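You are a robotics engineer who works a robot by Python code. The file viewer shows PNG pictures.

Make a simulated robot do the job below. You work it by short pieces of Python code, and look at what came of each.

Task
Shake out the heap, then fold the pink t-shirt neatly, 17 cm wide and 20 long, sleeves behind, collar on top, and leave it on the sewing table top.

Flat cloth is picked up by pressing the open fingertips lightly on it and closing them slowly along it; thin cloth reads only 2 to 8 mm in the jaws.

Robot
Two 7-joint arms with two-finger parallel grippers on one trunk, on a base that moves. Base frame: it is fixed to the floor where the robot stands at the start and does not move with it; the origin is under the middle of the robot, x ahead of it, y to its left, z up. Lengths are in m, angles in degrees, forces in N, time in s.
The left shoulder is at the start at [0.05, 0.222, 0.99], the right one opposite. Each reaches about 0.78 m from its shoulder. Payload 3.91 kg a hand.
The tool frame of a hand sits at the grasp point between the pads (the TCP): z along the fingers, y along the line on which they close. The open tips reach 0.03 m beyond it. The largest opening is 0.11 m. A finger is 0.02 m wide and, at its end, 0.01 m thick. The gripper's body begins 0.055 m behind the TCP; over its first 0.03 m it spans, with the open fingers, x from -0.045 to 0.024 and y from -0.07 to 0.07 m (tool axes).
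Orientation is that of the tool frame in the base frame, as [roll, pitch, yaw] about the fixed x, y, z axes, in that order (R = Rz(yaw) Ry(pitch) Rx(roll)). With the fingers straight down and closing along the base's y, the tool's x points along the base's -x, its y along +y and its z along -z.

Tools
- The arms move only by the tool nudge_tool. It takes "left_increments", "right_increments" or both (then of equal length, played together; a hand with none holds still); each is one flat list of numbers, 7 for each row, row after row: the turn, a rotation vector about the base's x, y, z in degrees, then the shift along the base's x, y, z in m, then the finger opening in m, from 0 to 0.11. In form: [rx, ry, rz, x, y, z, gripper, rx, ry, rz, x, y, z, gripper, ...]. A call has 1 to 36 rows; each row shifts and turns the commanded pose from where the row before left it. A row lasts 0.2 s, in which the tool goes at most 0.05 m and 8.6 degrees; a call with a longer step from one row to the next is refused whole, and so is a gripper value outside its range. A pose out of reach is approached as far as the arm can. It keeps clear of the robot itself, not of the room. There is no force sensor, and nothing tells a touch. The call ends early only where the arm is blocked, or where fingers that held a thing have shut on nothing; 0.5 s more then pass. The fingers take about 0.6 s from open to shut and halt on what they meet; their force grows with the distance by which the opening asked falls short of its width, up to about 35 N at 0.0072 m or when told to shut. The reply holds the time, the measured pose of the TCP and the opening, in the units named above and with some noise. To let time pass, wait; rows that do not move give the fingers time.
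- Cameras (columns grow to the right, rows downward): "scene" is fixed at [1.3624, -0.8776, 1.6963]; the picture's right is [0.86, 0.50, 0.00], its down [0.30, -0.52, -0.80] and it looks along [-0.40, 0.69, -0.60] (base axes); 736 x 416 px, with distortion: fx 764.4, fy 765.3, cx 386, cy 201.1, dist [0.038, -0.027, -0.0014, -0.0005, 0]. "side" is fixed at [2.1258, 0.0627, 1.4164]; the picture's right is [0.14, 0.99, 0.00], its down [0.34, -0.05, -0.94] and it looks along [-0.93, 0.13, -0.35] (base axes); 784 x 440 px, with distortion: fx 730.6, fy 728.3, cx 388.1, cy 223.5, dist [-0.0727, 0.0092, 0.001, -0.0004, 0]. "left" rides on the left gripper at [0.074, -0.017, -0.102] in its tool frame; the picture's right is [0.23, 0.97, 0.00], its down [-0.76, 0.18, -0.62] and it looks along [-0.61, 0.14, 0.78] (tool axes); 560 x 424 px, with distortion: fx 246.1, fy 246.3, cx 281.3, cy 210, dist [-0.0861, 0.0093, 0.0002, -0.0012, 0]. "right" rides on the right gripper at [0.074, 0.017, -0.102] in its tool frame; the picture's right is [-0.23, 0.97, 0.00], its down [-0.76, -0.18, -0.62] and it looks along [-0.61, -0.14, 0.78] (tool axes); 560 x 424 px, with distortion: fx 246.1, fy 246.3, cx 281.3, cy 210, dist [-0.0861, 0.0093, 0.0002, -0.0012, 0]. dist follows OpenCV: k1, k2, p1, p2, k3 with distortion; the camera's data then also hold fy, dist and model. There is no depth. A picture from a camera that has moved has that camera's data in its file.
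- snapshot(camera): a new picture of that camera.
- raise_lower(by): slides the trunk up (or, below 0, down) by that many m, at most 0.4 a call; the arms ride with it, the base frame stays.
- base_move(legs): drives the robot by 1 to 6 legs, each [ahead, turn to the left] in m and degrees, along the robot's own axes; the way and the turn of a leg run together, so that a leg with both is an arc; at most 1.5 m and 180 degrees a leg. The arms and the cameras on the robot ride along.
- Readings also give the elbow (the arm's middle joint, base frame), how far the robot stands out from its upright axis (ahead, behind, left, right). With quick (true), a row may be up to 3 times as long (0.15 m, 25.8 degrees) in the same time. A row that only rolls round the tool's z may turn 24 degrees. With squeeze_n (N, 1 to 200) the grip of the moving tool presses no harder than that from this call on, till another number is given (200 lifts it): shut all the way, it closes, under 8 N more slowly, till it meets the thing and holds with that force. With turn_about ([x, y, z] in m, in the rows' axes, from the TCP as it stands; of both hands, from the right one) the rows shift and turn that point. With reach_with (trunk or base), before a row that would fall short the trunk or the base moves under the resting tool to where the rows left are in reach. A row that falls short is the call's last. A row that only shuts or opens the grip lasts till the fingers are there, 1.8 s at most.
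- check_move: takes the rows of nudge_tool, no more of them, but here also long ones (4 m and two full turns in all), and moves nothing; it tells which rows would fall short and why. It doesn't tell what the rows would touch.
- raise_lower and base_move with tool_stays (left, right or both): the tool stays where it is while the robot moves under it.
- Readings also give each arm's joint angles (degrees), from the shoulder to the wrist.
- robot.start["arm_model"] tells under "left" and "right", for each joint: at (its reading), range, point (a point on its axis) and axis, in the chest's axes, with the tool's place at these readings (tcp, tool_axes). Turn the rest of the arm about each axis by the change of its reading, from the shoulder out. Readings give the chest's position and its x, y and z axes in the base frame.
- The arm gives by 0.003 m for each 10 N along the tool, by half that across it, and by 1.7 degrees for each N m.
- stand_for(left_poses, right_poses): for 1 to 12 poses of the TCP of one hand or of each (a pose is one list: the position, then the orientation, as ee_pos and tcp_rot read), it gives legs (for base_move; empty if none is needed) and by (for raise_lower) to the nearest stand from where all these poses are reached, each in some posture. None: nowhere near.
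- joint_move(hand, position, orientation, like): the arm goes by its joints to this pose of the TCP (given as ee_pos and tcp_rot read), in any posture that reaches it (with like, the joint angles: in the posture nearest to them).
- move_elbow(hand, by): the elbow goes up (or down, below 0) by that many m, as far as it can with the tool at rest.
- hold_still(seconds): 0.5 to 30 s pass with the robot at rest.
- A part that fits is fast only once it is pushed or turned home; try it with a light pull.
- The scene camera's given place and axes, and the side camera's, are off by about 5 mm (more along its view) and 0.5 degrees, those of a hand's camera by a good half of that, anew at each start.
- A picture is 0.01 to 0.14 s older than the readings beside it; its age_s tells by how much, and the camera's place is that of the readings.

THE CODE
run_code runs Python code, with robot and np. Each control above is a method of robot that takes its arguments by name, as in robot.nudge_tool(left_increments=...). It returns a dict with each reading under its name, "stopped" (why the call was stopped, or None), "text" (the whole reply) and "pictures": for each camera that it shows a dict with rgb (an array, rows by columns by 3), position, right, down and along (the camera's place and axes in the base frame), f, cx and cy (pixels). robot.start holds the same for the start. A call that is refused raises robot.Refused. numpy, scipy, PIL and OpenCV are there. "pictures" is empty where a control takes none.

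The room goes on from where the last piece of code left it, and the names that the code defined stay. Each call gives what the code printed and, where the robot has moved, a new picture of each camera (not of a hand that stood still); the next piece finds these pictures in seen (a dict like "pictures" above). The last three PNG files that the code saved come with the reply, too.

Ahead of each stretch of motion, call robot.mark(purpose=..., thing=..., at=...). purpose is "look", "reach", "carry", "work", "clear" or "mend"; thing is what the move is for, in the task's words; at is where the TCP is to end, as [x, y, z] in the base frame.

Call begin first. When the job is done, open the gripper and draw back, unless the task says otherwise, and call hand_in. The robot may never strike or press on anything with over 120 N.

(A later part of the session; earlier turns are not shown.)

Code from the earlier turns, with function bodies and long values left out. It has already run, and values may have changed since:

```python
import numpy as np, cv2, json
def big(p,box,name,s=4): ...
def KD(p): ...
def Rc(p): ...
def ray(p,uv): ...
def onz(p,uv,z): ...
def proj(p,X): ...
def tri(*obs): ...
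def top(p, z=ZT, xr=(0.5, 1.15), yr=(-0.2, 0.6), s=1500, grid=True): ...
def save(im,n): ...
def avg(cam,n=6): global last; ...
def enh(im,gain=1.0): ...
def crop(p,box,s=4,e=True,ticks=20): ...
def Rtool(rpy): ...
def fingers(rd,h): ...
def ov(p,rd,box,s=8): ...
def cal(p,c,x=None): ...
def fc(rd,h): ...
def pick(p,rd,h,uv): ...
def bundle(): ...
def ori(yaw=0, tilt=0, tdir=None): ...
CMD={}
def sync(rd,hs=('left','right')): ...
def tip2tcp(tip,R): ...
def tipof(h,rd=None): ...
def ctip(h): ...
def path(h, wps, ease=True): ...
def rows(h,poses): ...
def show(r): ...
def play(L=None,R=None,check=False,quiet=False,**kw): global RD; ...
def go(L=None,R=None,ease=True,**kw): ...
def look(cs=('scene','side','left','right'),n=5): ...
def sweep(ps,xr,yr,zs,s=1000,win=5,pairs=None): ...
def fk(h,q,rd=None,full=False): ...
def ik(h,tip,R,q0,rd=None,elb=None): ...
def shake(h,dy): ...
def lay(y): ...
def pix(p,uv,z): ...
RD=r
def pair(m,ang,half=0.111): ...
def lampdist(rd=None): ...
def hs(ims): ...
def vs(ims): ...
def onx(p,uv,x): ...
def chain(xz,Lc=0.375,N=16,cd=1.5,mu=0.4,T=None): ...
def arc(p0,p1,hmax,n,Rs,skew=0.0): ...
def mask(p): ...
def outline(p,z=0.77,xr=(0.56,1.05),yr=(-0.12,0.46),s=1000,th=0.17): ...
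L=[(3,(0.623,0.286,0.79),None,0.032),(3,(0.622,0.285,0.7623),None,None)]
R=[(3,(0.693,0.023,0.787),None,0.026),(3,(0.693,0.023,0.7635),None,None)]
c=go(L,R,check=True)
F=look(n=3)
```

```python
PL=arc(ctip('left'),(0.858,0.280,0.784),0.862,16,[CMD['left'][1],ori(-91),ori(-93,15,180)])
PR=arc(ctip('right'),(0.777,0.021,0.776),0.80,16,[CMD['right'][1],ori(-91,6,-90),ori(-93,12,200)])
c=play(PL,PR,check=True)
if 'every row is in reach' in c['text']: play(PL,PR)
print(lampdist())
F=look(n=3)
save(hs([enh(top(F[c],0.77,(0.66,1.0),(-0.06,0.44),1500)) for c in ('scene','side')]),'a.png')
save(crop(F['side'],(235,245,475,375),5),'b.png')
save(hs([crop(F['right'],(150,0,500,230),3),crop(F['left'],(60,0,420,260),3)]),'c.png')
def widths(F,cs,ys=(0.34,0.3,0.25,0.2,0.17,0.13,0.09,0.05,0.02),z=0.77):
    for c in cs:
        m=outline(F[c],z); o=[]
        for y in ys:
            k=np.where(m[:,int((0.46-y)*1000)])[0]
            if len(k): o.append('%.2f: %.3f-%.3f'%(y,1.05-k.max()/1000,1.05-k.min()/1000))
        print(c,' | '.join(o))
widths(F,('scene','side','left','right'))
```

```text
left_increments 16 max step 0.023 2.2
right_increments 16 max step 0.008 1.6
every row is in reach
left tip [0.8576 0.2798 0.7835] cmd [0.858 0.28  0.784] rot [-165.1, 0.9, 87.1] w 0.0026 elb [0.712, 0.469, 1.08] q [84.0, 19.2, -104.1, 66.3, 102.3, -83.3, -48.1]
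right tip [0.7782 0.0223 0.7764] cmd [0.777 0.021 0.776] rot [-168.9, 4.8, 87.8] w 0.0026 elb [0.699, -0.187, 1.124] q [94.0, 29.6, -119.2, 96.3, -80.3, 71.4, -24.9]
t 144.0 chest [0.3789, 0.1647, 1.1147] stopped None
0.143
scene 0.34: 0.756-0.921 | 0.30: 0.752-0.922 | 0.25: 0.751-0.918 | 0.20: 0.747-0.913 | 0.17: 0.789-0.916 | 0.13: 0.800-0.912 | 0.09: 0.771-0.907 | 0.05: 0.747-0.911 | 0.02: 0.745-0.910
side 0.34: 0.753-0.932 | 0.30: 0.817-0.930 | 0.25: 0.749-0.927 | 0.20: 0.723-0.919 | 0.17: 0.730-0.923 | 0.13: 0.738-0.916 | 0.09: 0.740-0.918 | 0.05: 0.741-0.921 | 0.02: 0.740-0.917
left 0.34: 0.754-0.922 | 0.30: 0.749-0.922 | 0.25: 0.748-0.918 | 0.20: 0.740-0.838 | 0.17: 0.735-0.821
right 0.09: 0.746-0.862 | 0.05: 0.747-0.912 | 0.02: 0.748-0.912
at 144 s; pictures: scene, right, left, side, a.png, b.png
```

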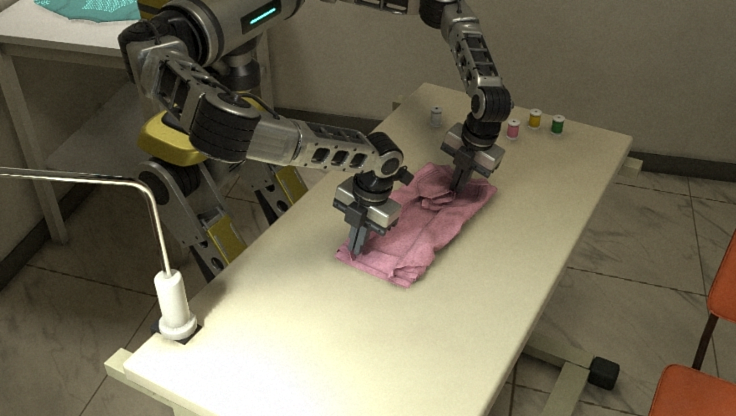

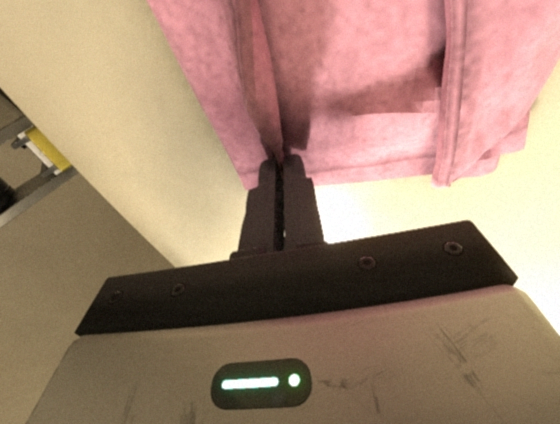

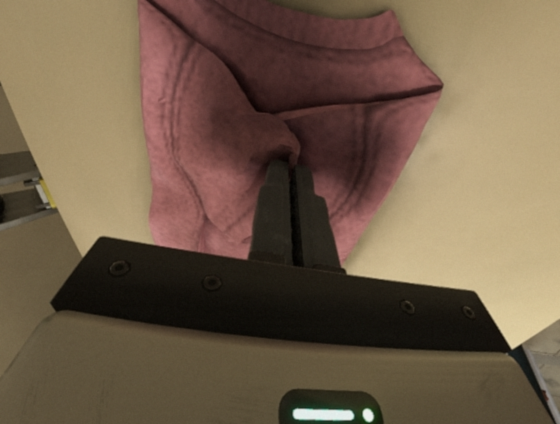

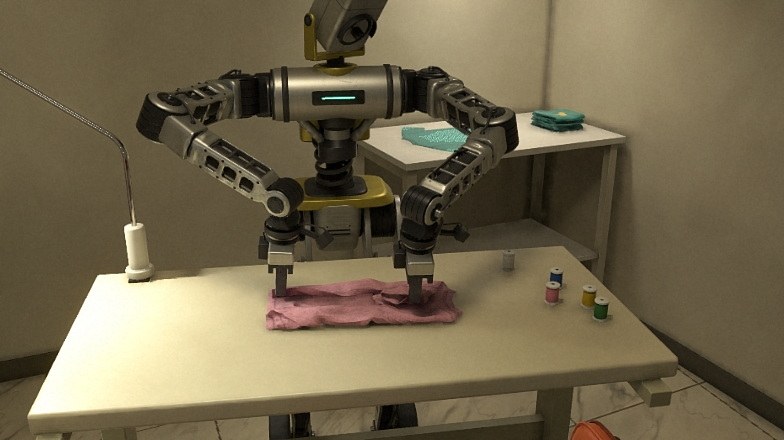

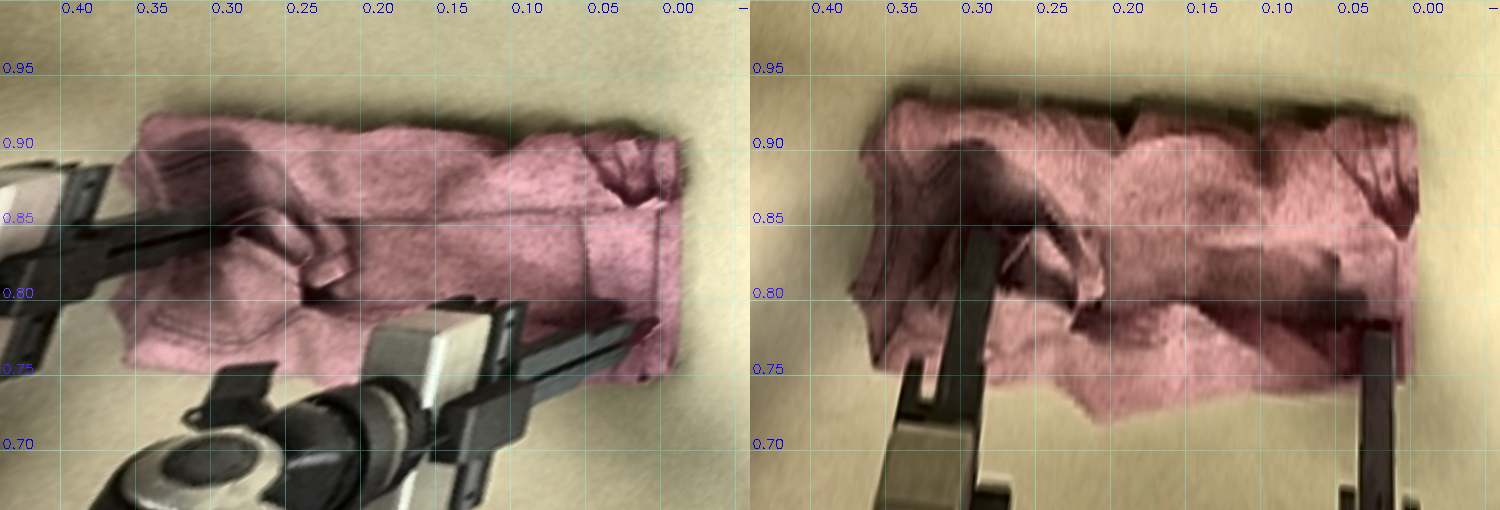

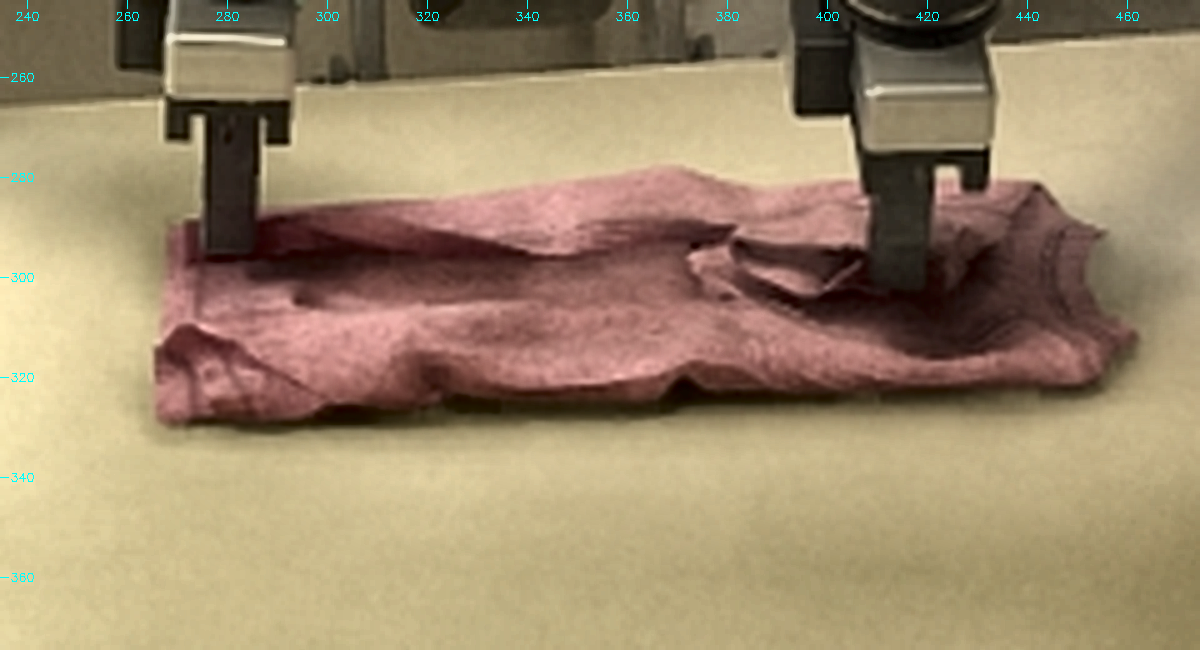

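```python
robot.mark(purpose="clear",thing="pink t-shirt",at=[0.89,0.28,0.86])
pl=ctip('left');pr=ctip('right')
L1=[(3,pl+[0.013,0,0.002],None,0.028),(1,None,None,None),(2,pl+[0.04,-0.002,0.0],None,None),(2,pl+[0.05,0.01,0.045],ori(-103,8,180),None)]
R1=[(3,pr+[0.013,0,0.002],None,0.028),(1,None,None,None),(2,pr+[0.035,0,0.0],None,None),(2,pr+[0.04,0.01,0.05],ori(-82,5,200),None)]
L2=[(10,(0.911,0.36,0.85),ori(-180),0.044)]
R2=[(10,(0.766,0.345,0.85),ori(-2,14,0),0.044)]
PL,PR=path('left',L1+L2),path('right',R1+R2)
c=play(PL,PR,check=True)
if 'every row is in reach' in c['text']:
    play(PL[:8],PR[:8],quiet=True)
    G=look(('scene','side'),3)
    robot.mark(purpose="reach",thing="pink t-shirt, both shoulder corners",at=[0.911,0.35,0.80])
    play(PL[8:],PR[8:])
F=look(n=3)
save(hs([enh(top(F[c],0.772,(0.70,0.98),(-0.04,0.42),1700)) for c in ('scene','side')]),'a.png')
save(crop(F['side'],(235,245,475,375),5),'b.png')
save(hs([enh(top(F[c],0.772,(0.70,0.98),(0.18,0.42),3000)) for c in ('left','right')]),'c.png')
widths(F,('scene','side','left','right'))
```

```text
left_increments 18 max step 0.025 7.7
right_increments 18 max step 0.04 8.2
every row is in reach
left tip [0.9109 0.3604 0.8489] cmd [0.911 0.36  0.85 ] rot [179.9, 0.1, -0.2] w 0.0444 elb [0.686, 0.535, 1.116] q [91.4, 33.1, -101.2, 75.8, 93.9, -80.3, -138.4]
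right tip [0.7681 0.346  0.8504] cmd [0.766 0.345 0.85 ] rot [179.6, 14.3, 177.8] w 0.0437 elb [0.698, 0.071, 1.147] q [98.4, -21.3, -108.5, 72.6, -90.3, 73.0, -82.7]
t 148.8 chest [0.3791, 0.1649, 1.1139] stopped None
scene 0.34: 0.754-0.921 | 0.30: 0.751-0.922 | 0.25: 0.750-0.918 | 0.20: 0.740-0.913 | 0.17: 0.741-0.916 | 0.13: 0.742-0.912 | 0.09: 0.743-0.907 | 0.05: 0.742-0.910 | 0.02: 0.741-0.910
side 0.34: 0.749-0.932 | 0.30: 0.748-0.931 | 0.25: 0.749-0.928 | 0.20: 0.724-0.918 | 0.17: 0.731-0.923 | 0.13: 0.741-0.916 | 0.09: 0.742-0.917 | 0.05: 0.739-0.921 | 0.02: 0.736-0.917
left 0.34: 0.750-0.923 | 0.30: 0.747-0.921 | 0.25: 0.839-0.917 | 0.20: 0.783-0.913 | 0.17: 0.749-0.916 | 0.13: 0.740-0.912 | 0.09: 0.742-0.911 | 0.05: 0.739-0.911 | 0.02: 0.739-0.906
right 0.34: 0.749-0.919 | 0.30: 0.746-0.920 | 0.25: 0.745-0.856 | 0.20: 0.746-0.909 | 0.17: 0.741-0.917 | 0.13: 0.737-0.914 | 0.09: 0.738-0.920 | 0.05: 0.744-0.917 | 0.02: 0.763-0.905
at 149 s; pictures: scene, right, left, side, a.png, b.png, c.png
```

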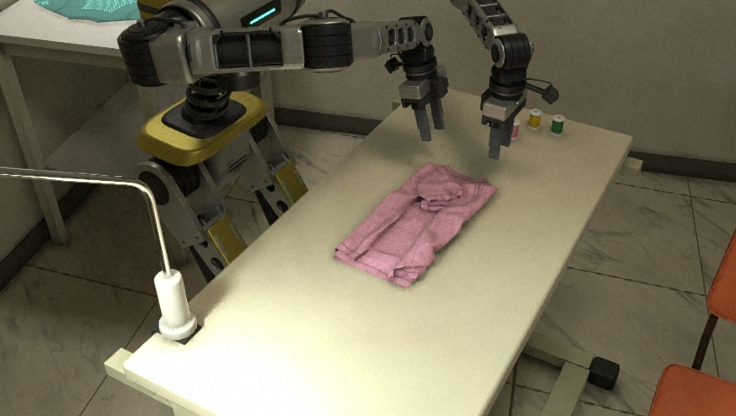

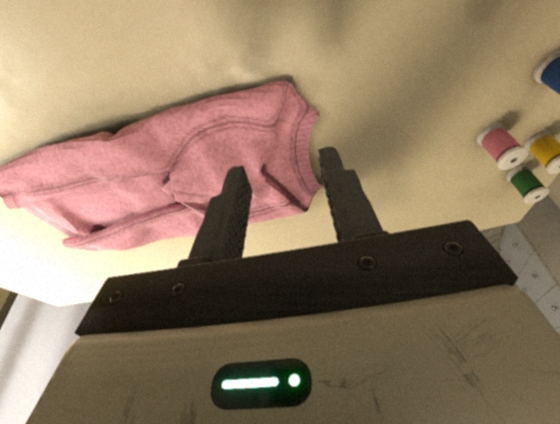

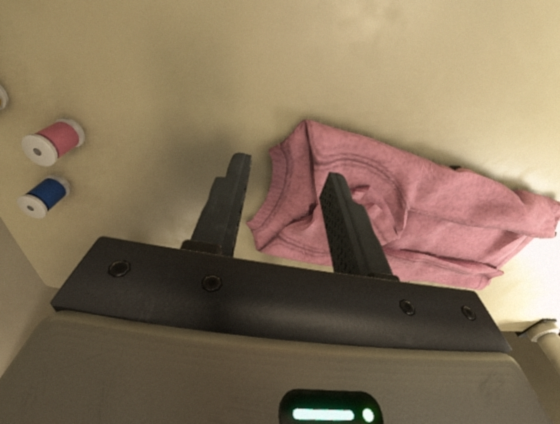

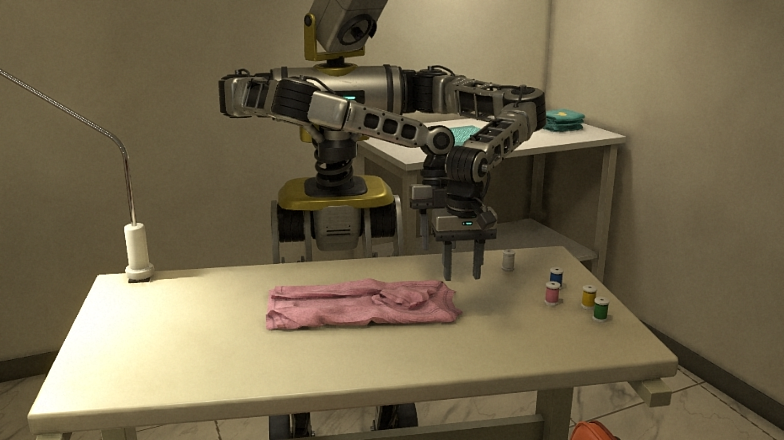

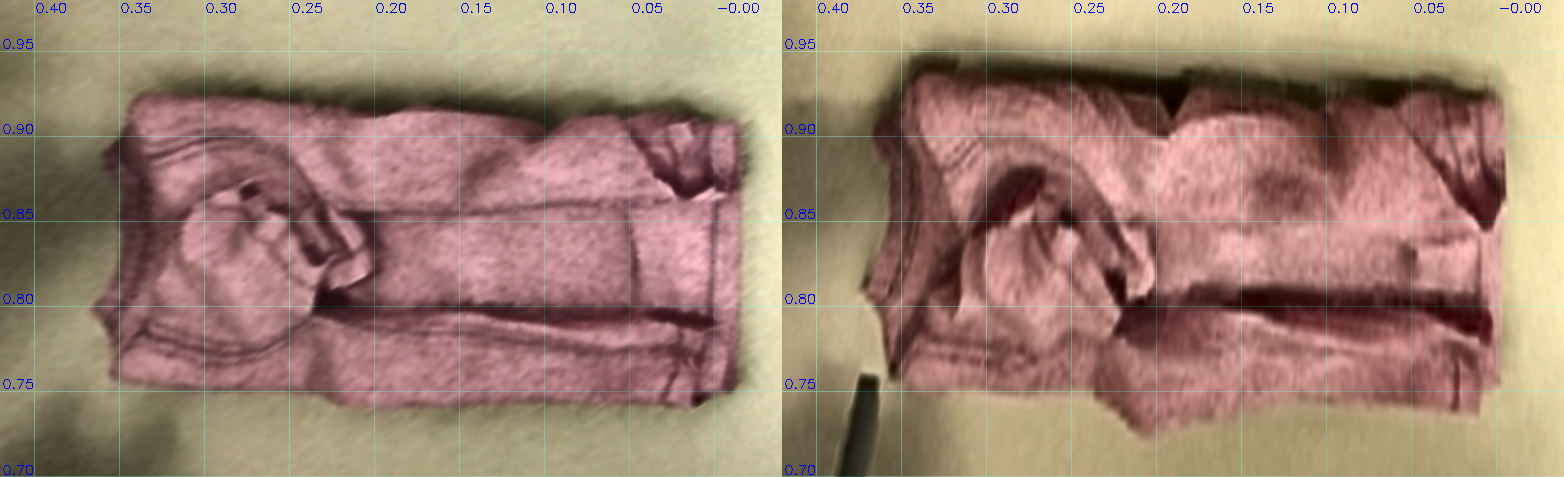

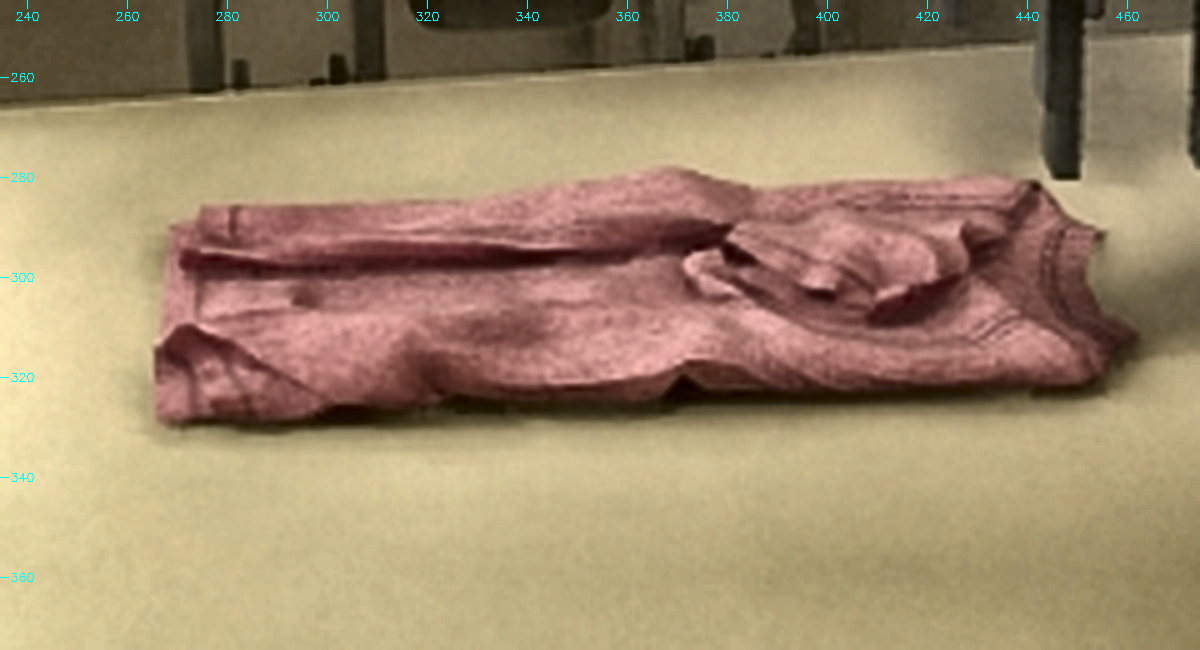

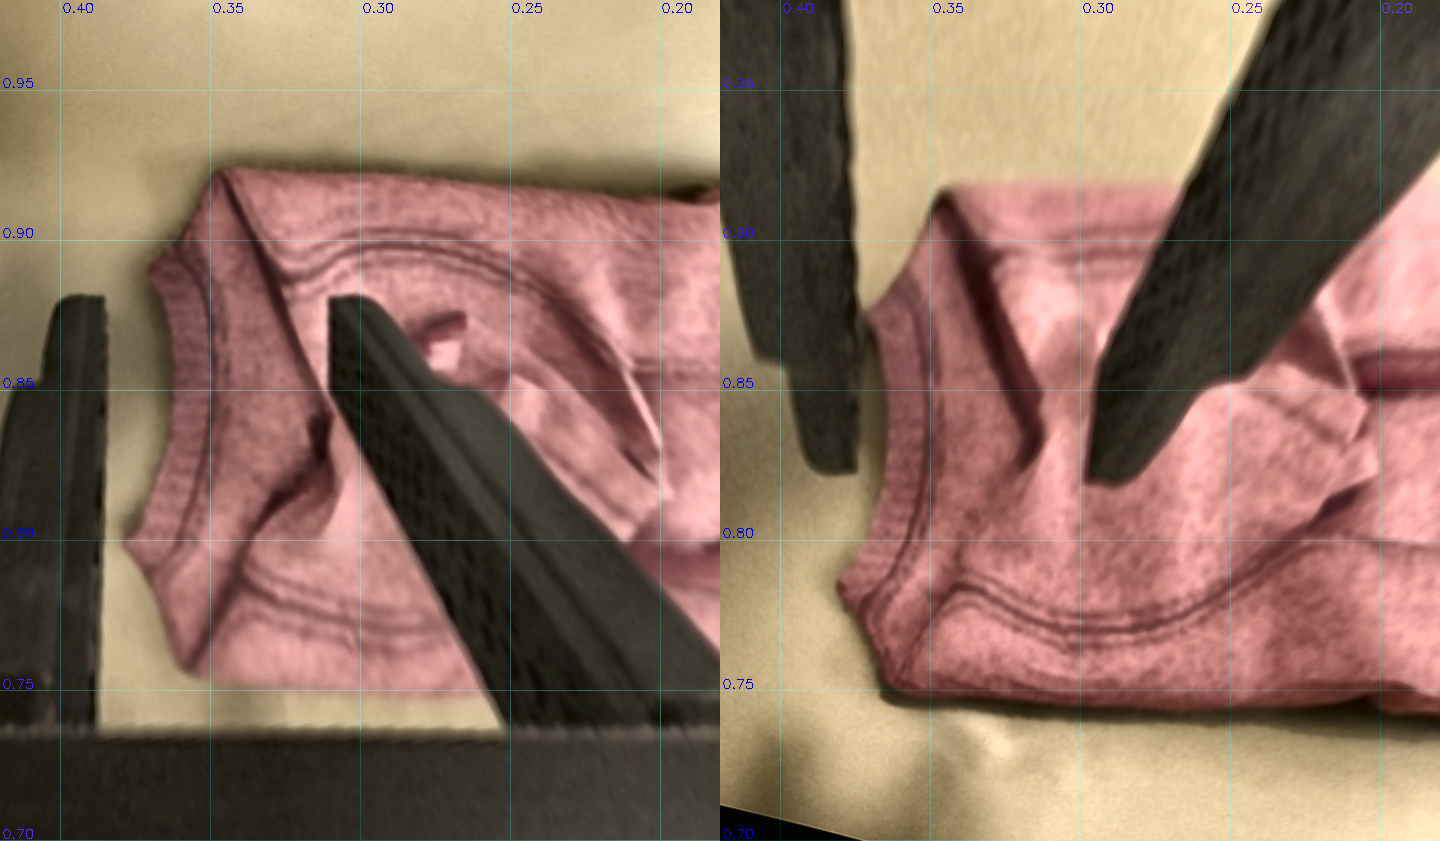

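```python
sync(RD)
L=[(3,(0.911,0.348,0.795),ori(-182),0.04),(3,(0.911,0.346,0.7628),None,None)]
R=[(3,(0.764,0.358,0.797),ori(-2,12,0),0.04),(3,(0.764,0.359,0.765),None,None)]
c=go(L,R,check=True)
if 'every row is in reach' in c['text']:
    r=go(L,R)
    if not r['stopped']:
        robot.mark(purpose="work",thing="pink t-shirt, pinch the shoulder corners",at=[0.911,0.33,0.793])
        go([(6,ctip('left')+[0,-0.015,0],None,0.0),(1,None,None,0.0)],[(6,ctip('right')+[0,-0.015,0],None,0.0),(1,None,None,0.0)],ease=False)
F=look(n=3)
save(hs([enh(top(F[c],0.772,(0.70,0.98),(-0.04,0.42),1700)) for c in ('scene','side')]),'a.png')
save(hs([crop(F['right'],(140,80,360,250),4),crop(F['left'],(220,80,440,260),4)]),'c.png')
```

```text
left_increments 6 max step 0.022 0.6
right_increments 6 max step 0.021 0.8
every row is in reach
left tip [0.9119 0.3456 0.7645] cmd [0.911  0.346  0.7628] rot [-179.9, -0.2, -1.8] w 0.0414 elb [0.696, 0.513, 1.078] q [83.4, 28.2, -105.0, 69.9, 90.5, -70.9, -139.7]
right tip [0.7635 0.3587 0.7658] cmd [0.764 0.359 0.765] rot [179.7, 12.1, 177.9] w 0.0407 elb [0.688, 0.082, 1.056] q [78.5, -23.7, -106.0, 61.8, -106.6, 75.1, -86.8]
t 150.5 chest [0.3787, 0.1647, 1.1142] stopped None
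left tip [0.9114 0.3307 0.7653] cmd [0.911  0.331  0.7628] rot [-179.9, -0.5, -1.9] w 0.0019 elb [0.699, 0.505, 1.077] q [83.3, 26.5, -104.7, 70.0, 89.9, -71.1, -138.0]
right tip [0.7637 0.3439 0.7659] cmd [0.764 0.344 0.765] rot [179.5, 12.1, 178.0] w 0.0022 elb [0.696, 0.066, 1.058] q [79.4, -20.4, -106.3, 66.9, -107.0, 74.8, -85.0]
t 152.3 chest [0.3786, 0.1646, 1.1141] stopped None
at 152 s; pictures: scene, right, left, side, a.png, c.png
```

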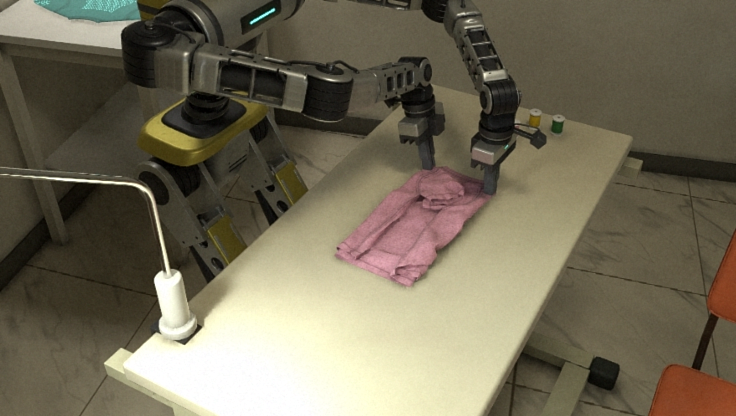

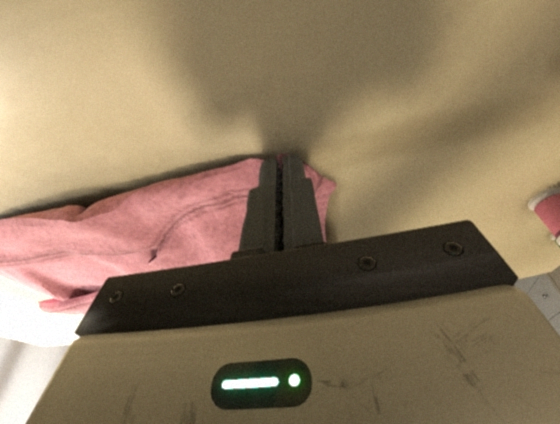

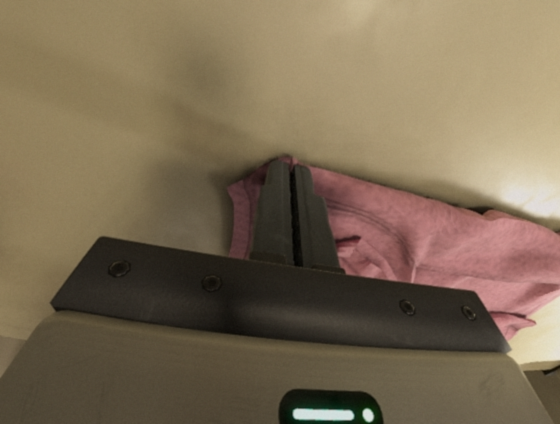

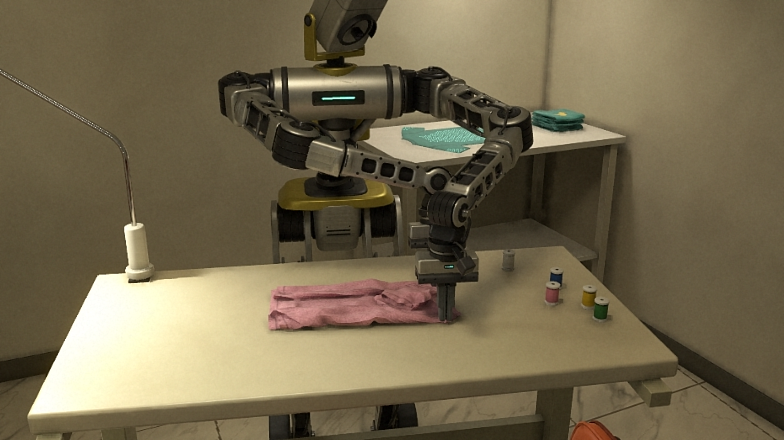

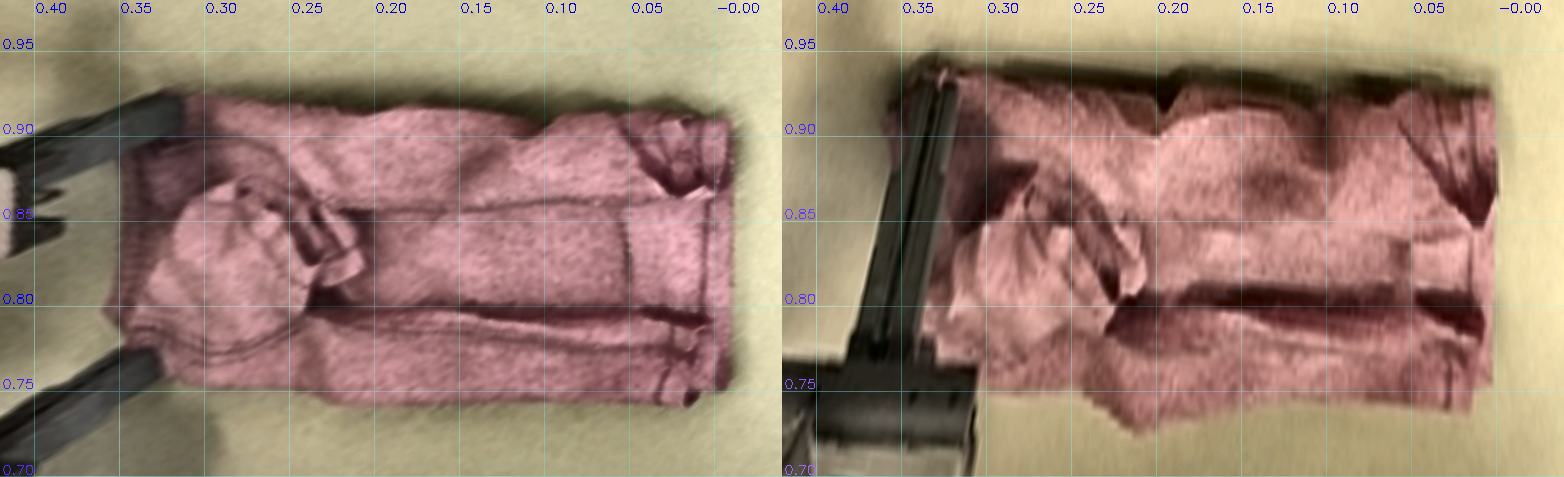

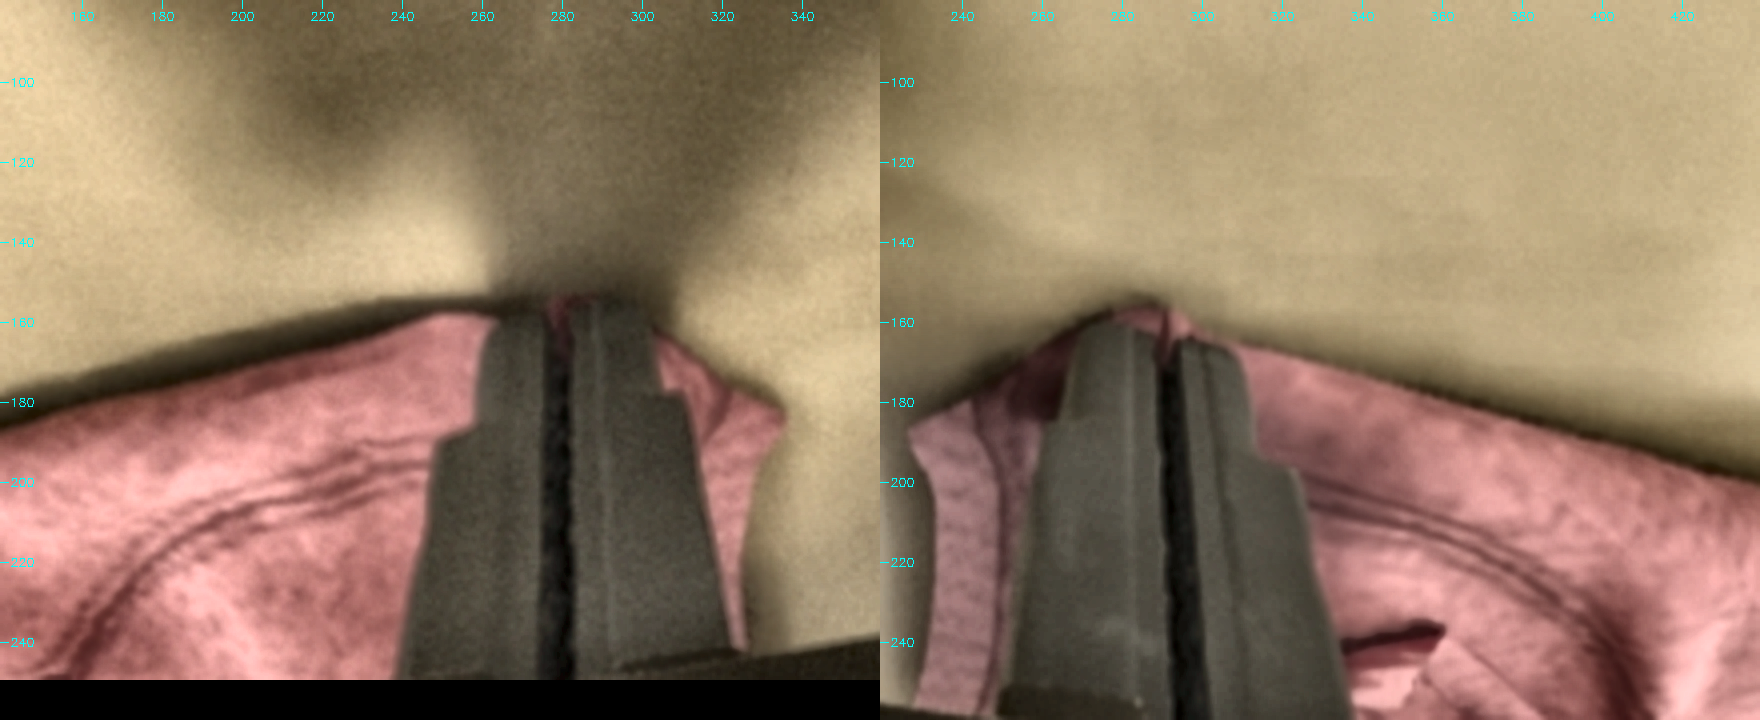

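```python
robot.mark(purpose="work",thing="pink t-shirt, fold the collar half over the hem half",at=[0.909,0.10,0.81])
go([(4,(0.911,0.329,0.805),None,None)],[(4,(0.765,0.340,0.807),None,None)])
F=look(n=3)
save(vs([crop(F['scene'],(380,140,520,230),8),crop(F['side'],(350,255,490,335),8)]),'a.png')
save(hs([crop(F['right'],(140,80,380,250),4),crop(F['left'],(200,80,440,260),4)]),'c.png')
```

```text
left tip [0.9115 0.3289 0.8056] cmd [0.911 0.329 0.805] rot [-179.9, -0.3, -1.9] w 0.0019 elb [0.698, 0.511, 1.095] q [87.0, 27.9, -102.5, 73.1, 91.2, -75.7, -137.0]
right tip [0.7653 0.3392 0.807 ] cmd [0.765 0.34  0.807] rot [179.5, 12.1, 178.0] w 0.0019 elb [0.704, 0.057, 1.082] q [84.2, -18.4, -102.6, 71.5, -104.2, 78.5, -84.5]
t 153.6 chest [0.3791, 0.1647, 1.1141] stopped None
at 154 s; pictures: scene, right, left, side, a.png, c.png
```

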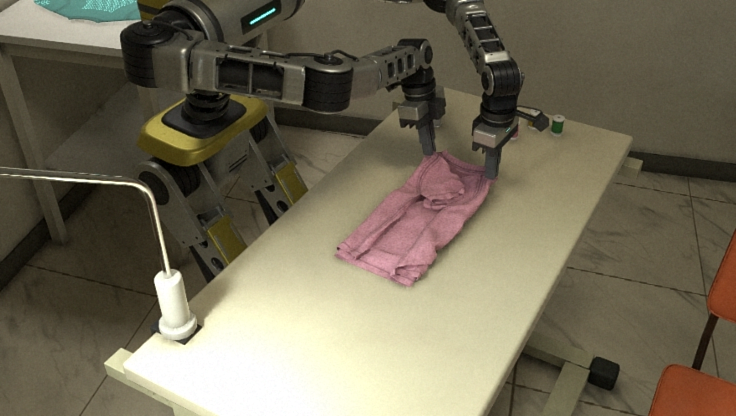

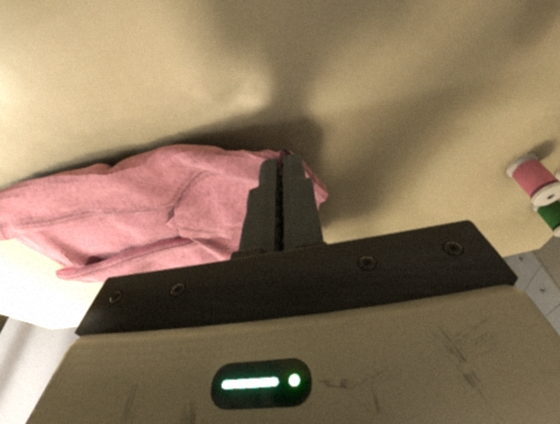

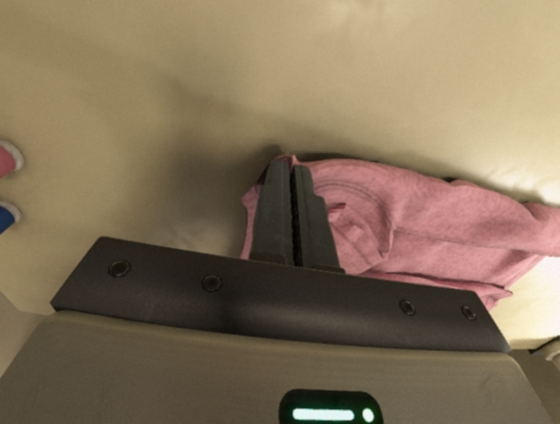

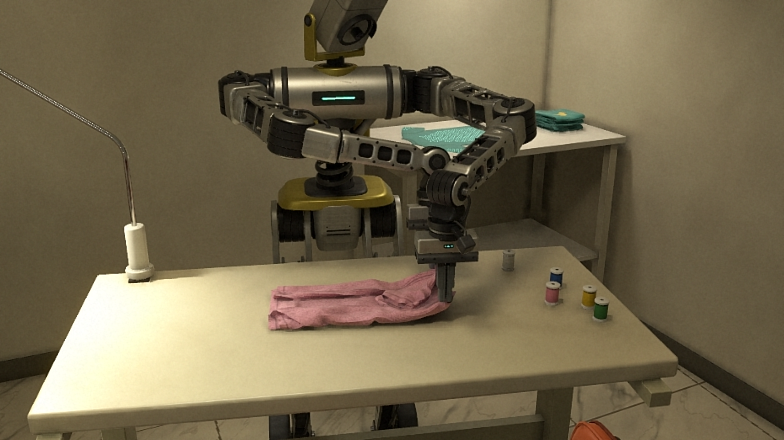

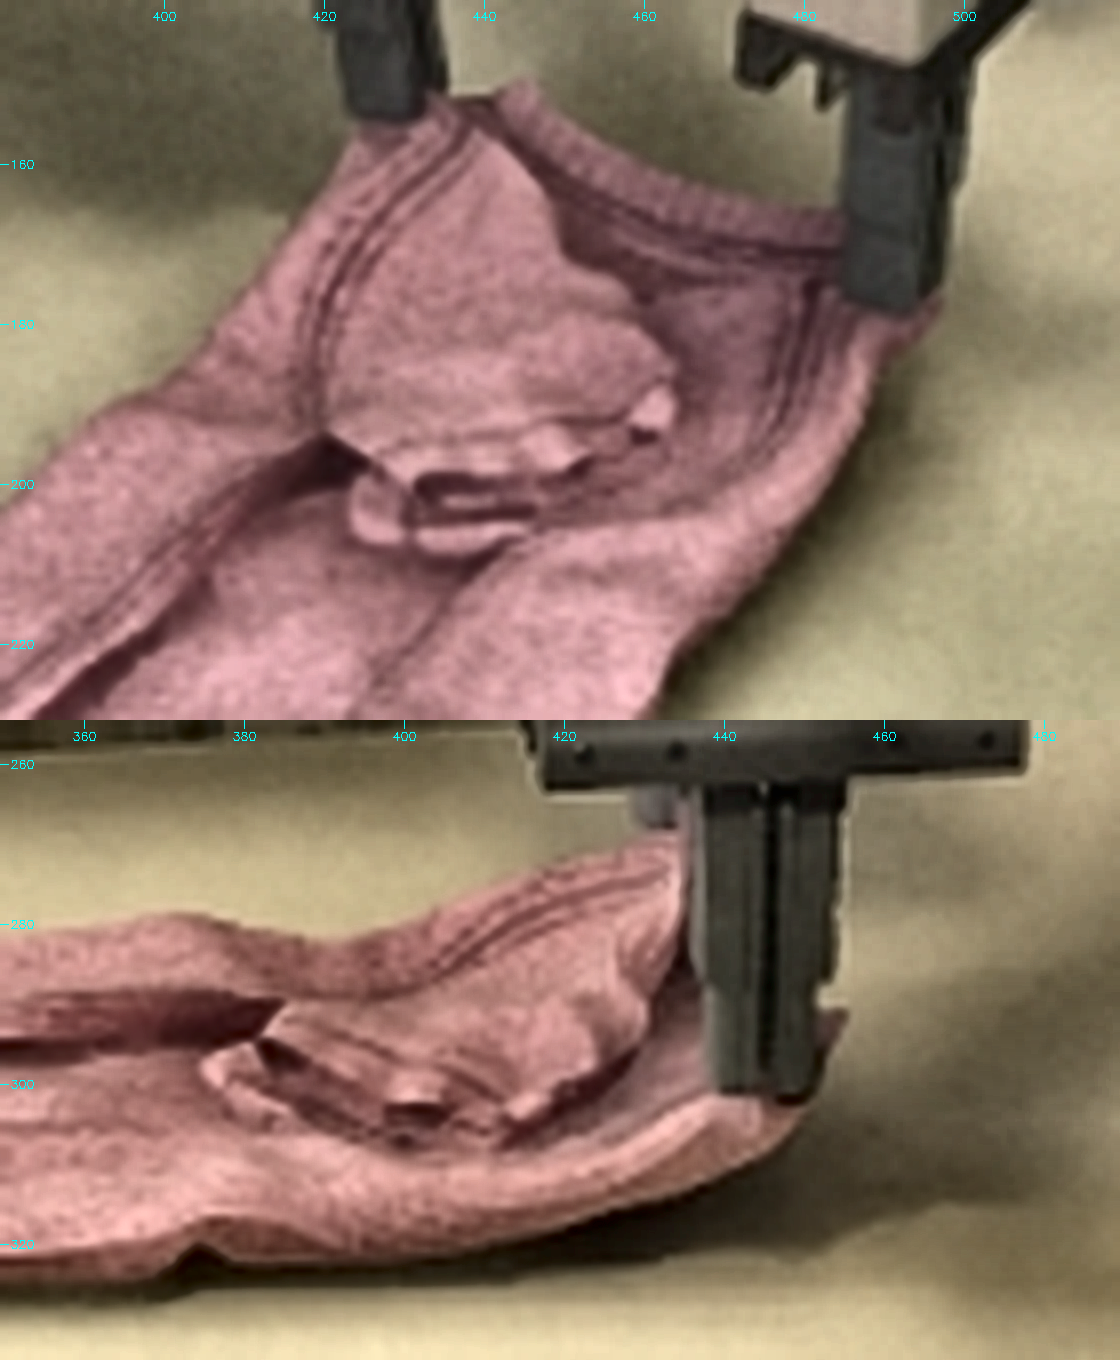

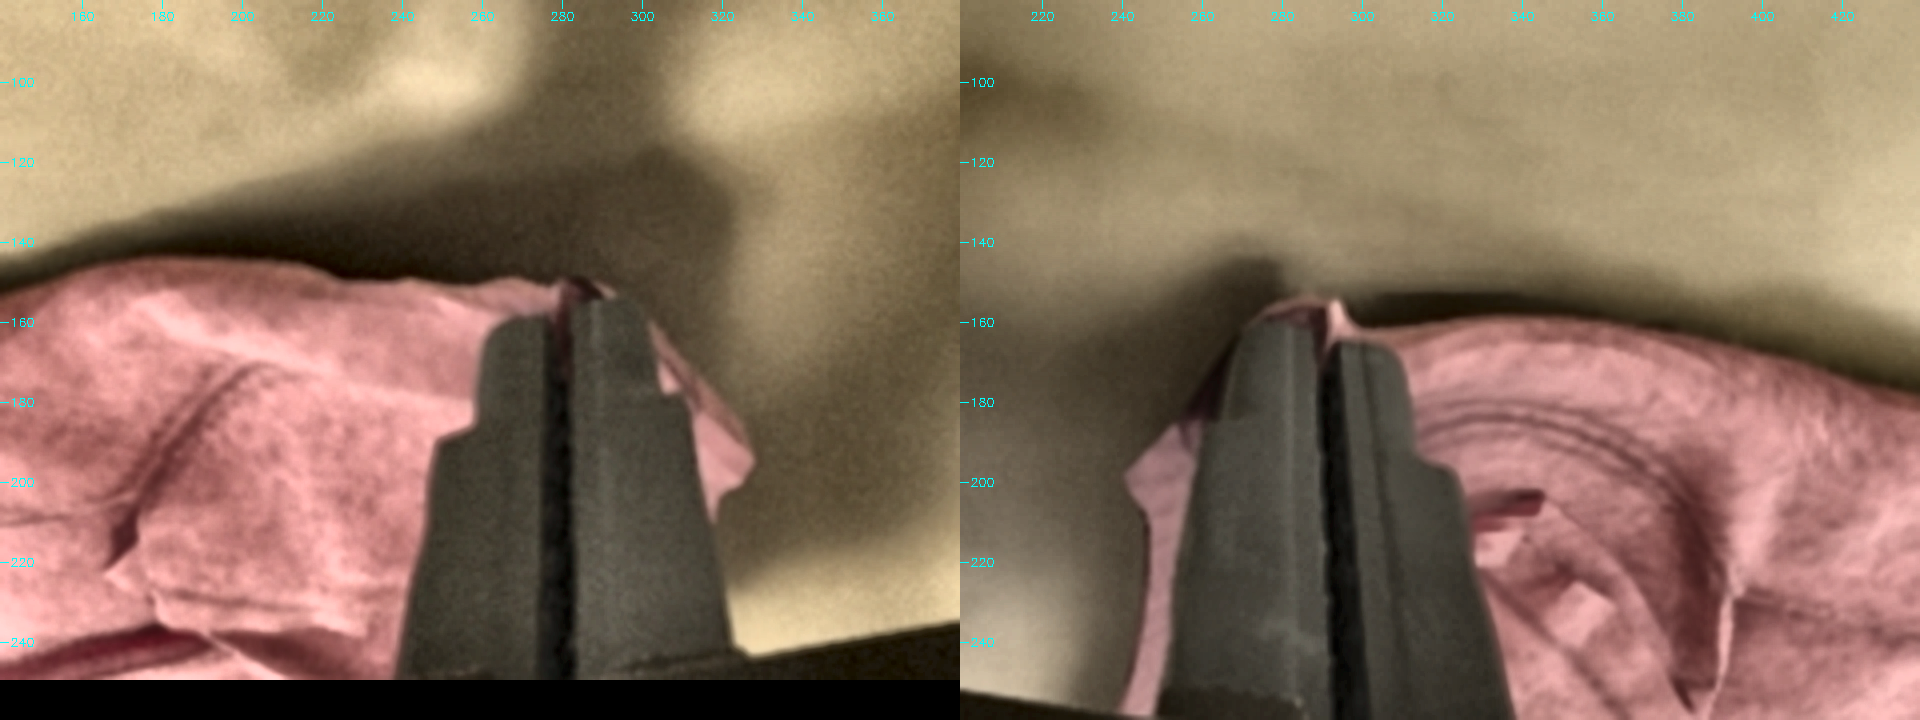

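```python
L=[(9,(0.912,0.322,0.925),ori(-182,6,0),None)];R=[(9,(0.765,0.327,0.931),ori(-2,14,0),None)]
c=go(L,R,check=True)
if 'every row is in reach' in c['text']: go(L,R)
F=look(n=3)
save(vs([crop(F['scene'],(340,80,540,290),4),crop(F['side'],(290,190,490,345),4)]),'a.png')
save(enh(top(F['scene'],0.767,(0.68,0.98),(0.0,0.36),2500)),'b.png')
widths(F,('scene','side'),ys=(0.25,0.2,0.17,0.15,0.13,0.11,0.09))
```

```text
left_increments 9 max step 0.017 0.7
right_increments 9 max step 0.018 0.2
every row is in reach
left tip [0.9121 0.322  0.926 ] cmd [0.912 0.322 0.925] rot [-179.6, -5.9, -1.9] w 0.0019 elb [0.687, 0.527, 1.156] q [99.8, 31.4, -99.2, 82.2, 94.2, -83.4, -132.0]
right tip [0.7651 0.3266 0.9305] cmd [0.765 0.327 0.931] rot [179.7, 13.7, 178.0] w 0.0022 elb [0.711, 0.038, 1.151] q [97.4, -14.4, -91.4, 78.9, -96.0, 89.2, -84.2]
t 156.0 chest [0.379, 0.1648, 1.1146] stopped None
scene 0.25: 0.740-0.914 | 0.20: 0.747-0.917 | 0.17: 0.749-0.908 | 0.15: 0.749-0.914 | 0.13: 0.748-0.916 | 0.11: 0.747-0.916 | 0.09: 0.746-0.915
side 0.25: 0.702-0.900 | 0.20: 0.747-0.917 | 0.17: 0.750-0.917 | 0.15: 0.747-0.922 | 0.13: 0.745-0.921 | 0.11: 0.742-0.926 | 0.09: 0.740-0.923
at 156 s; pictures: scene, right, left, side, a.png, b.png
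```

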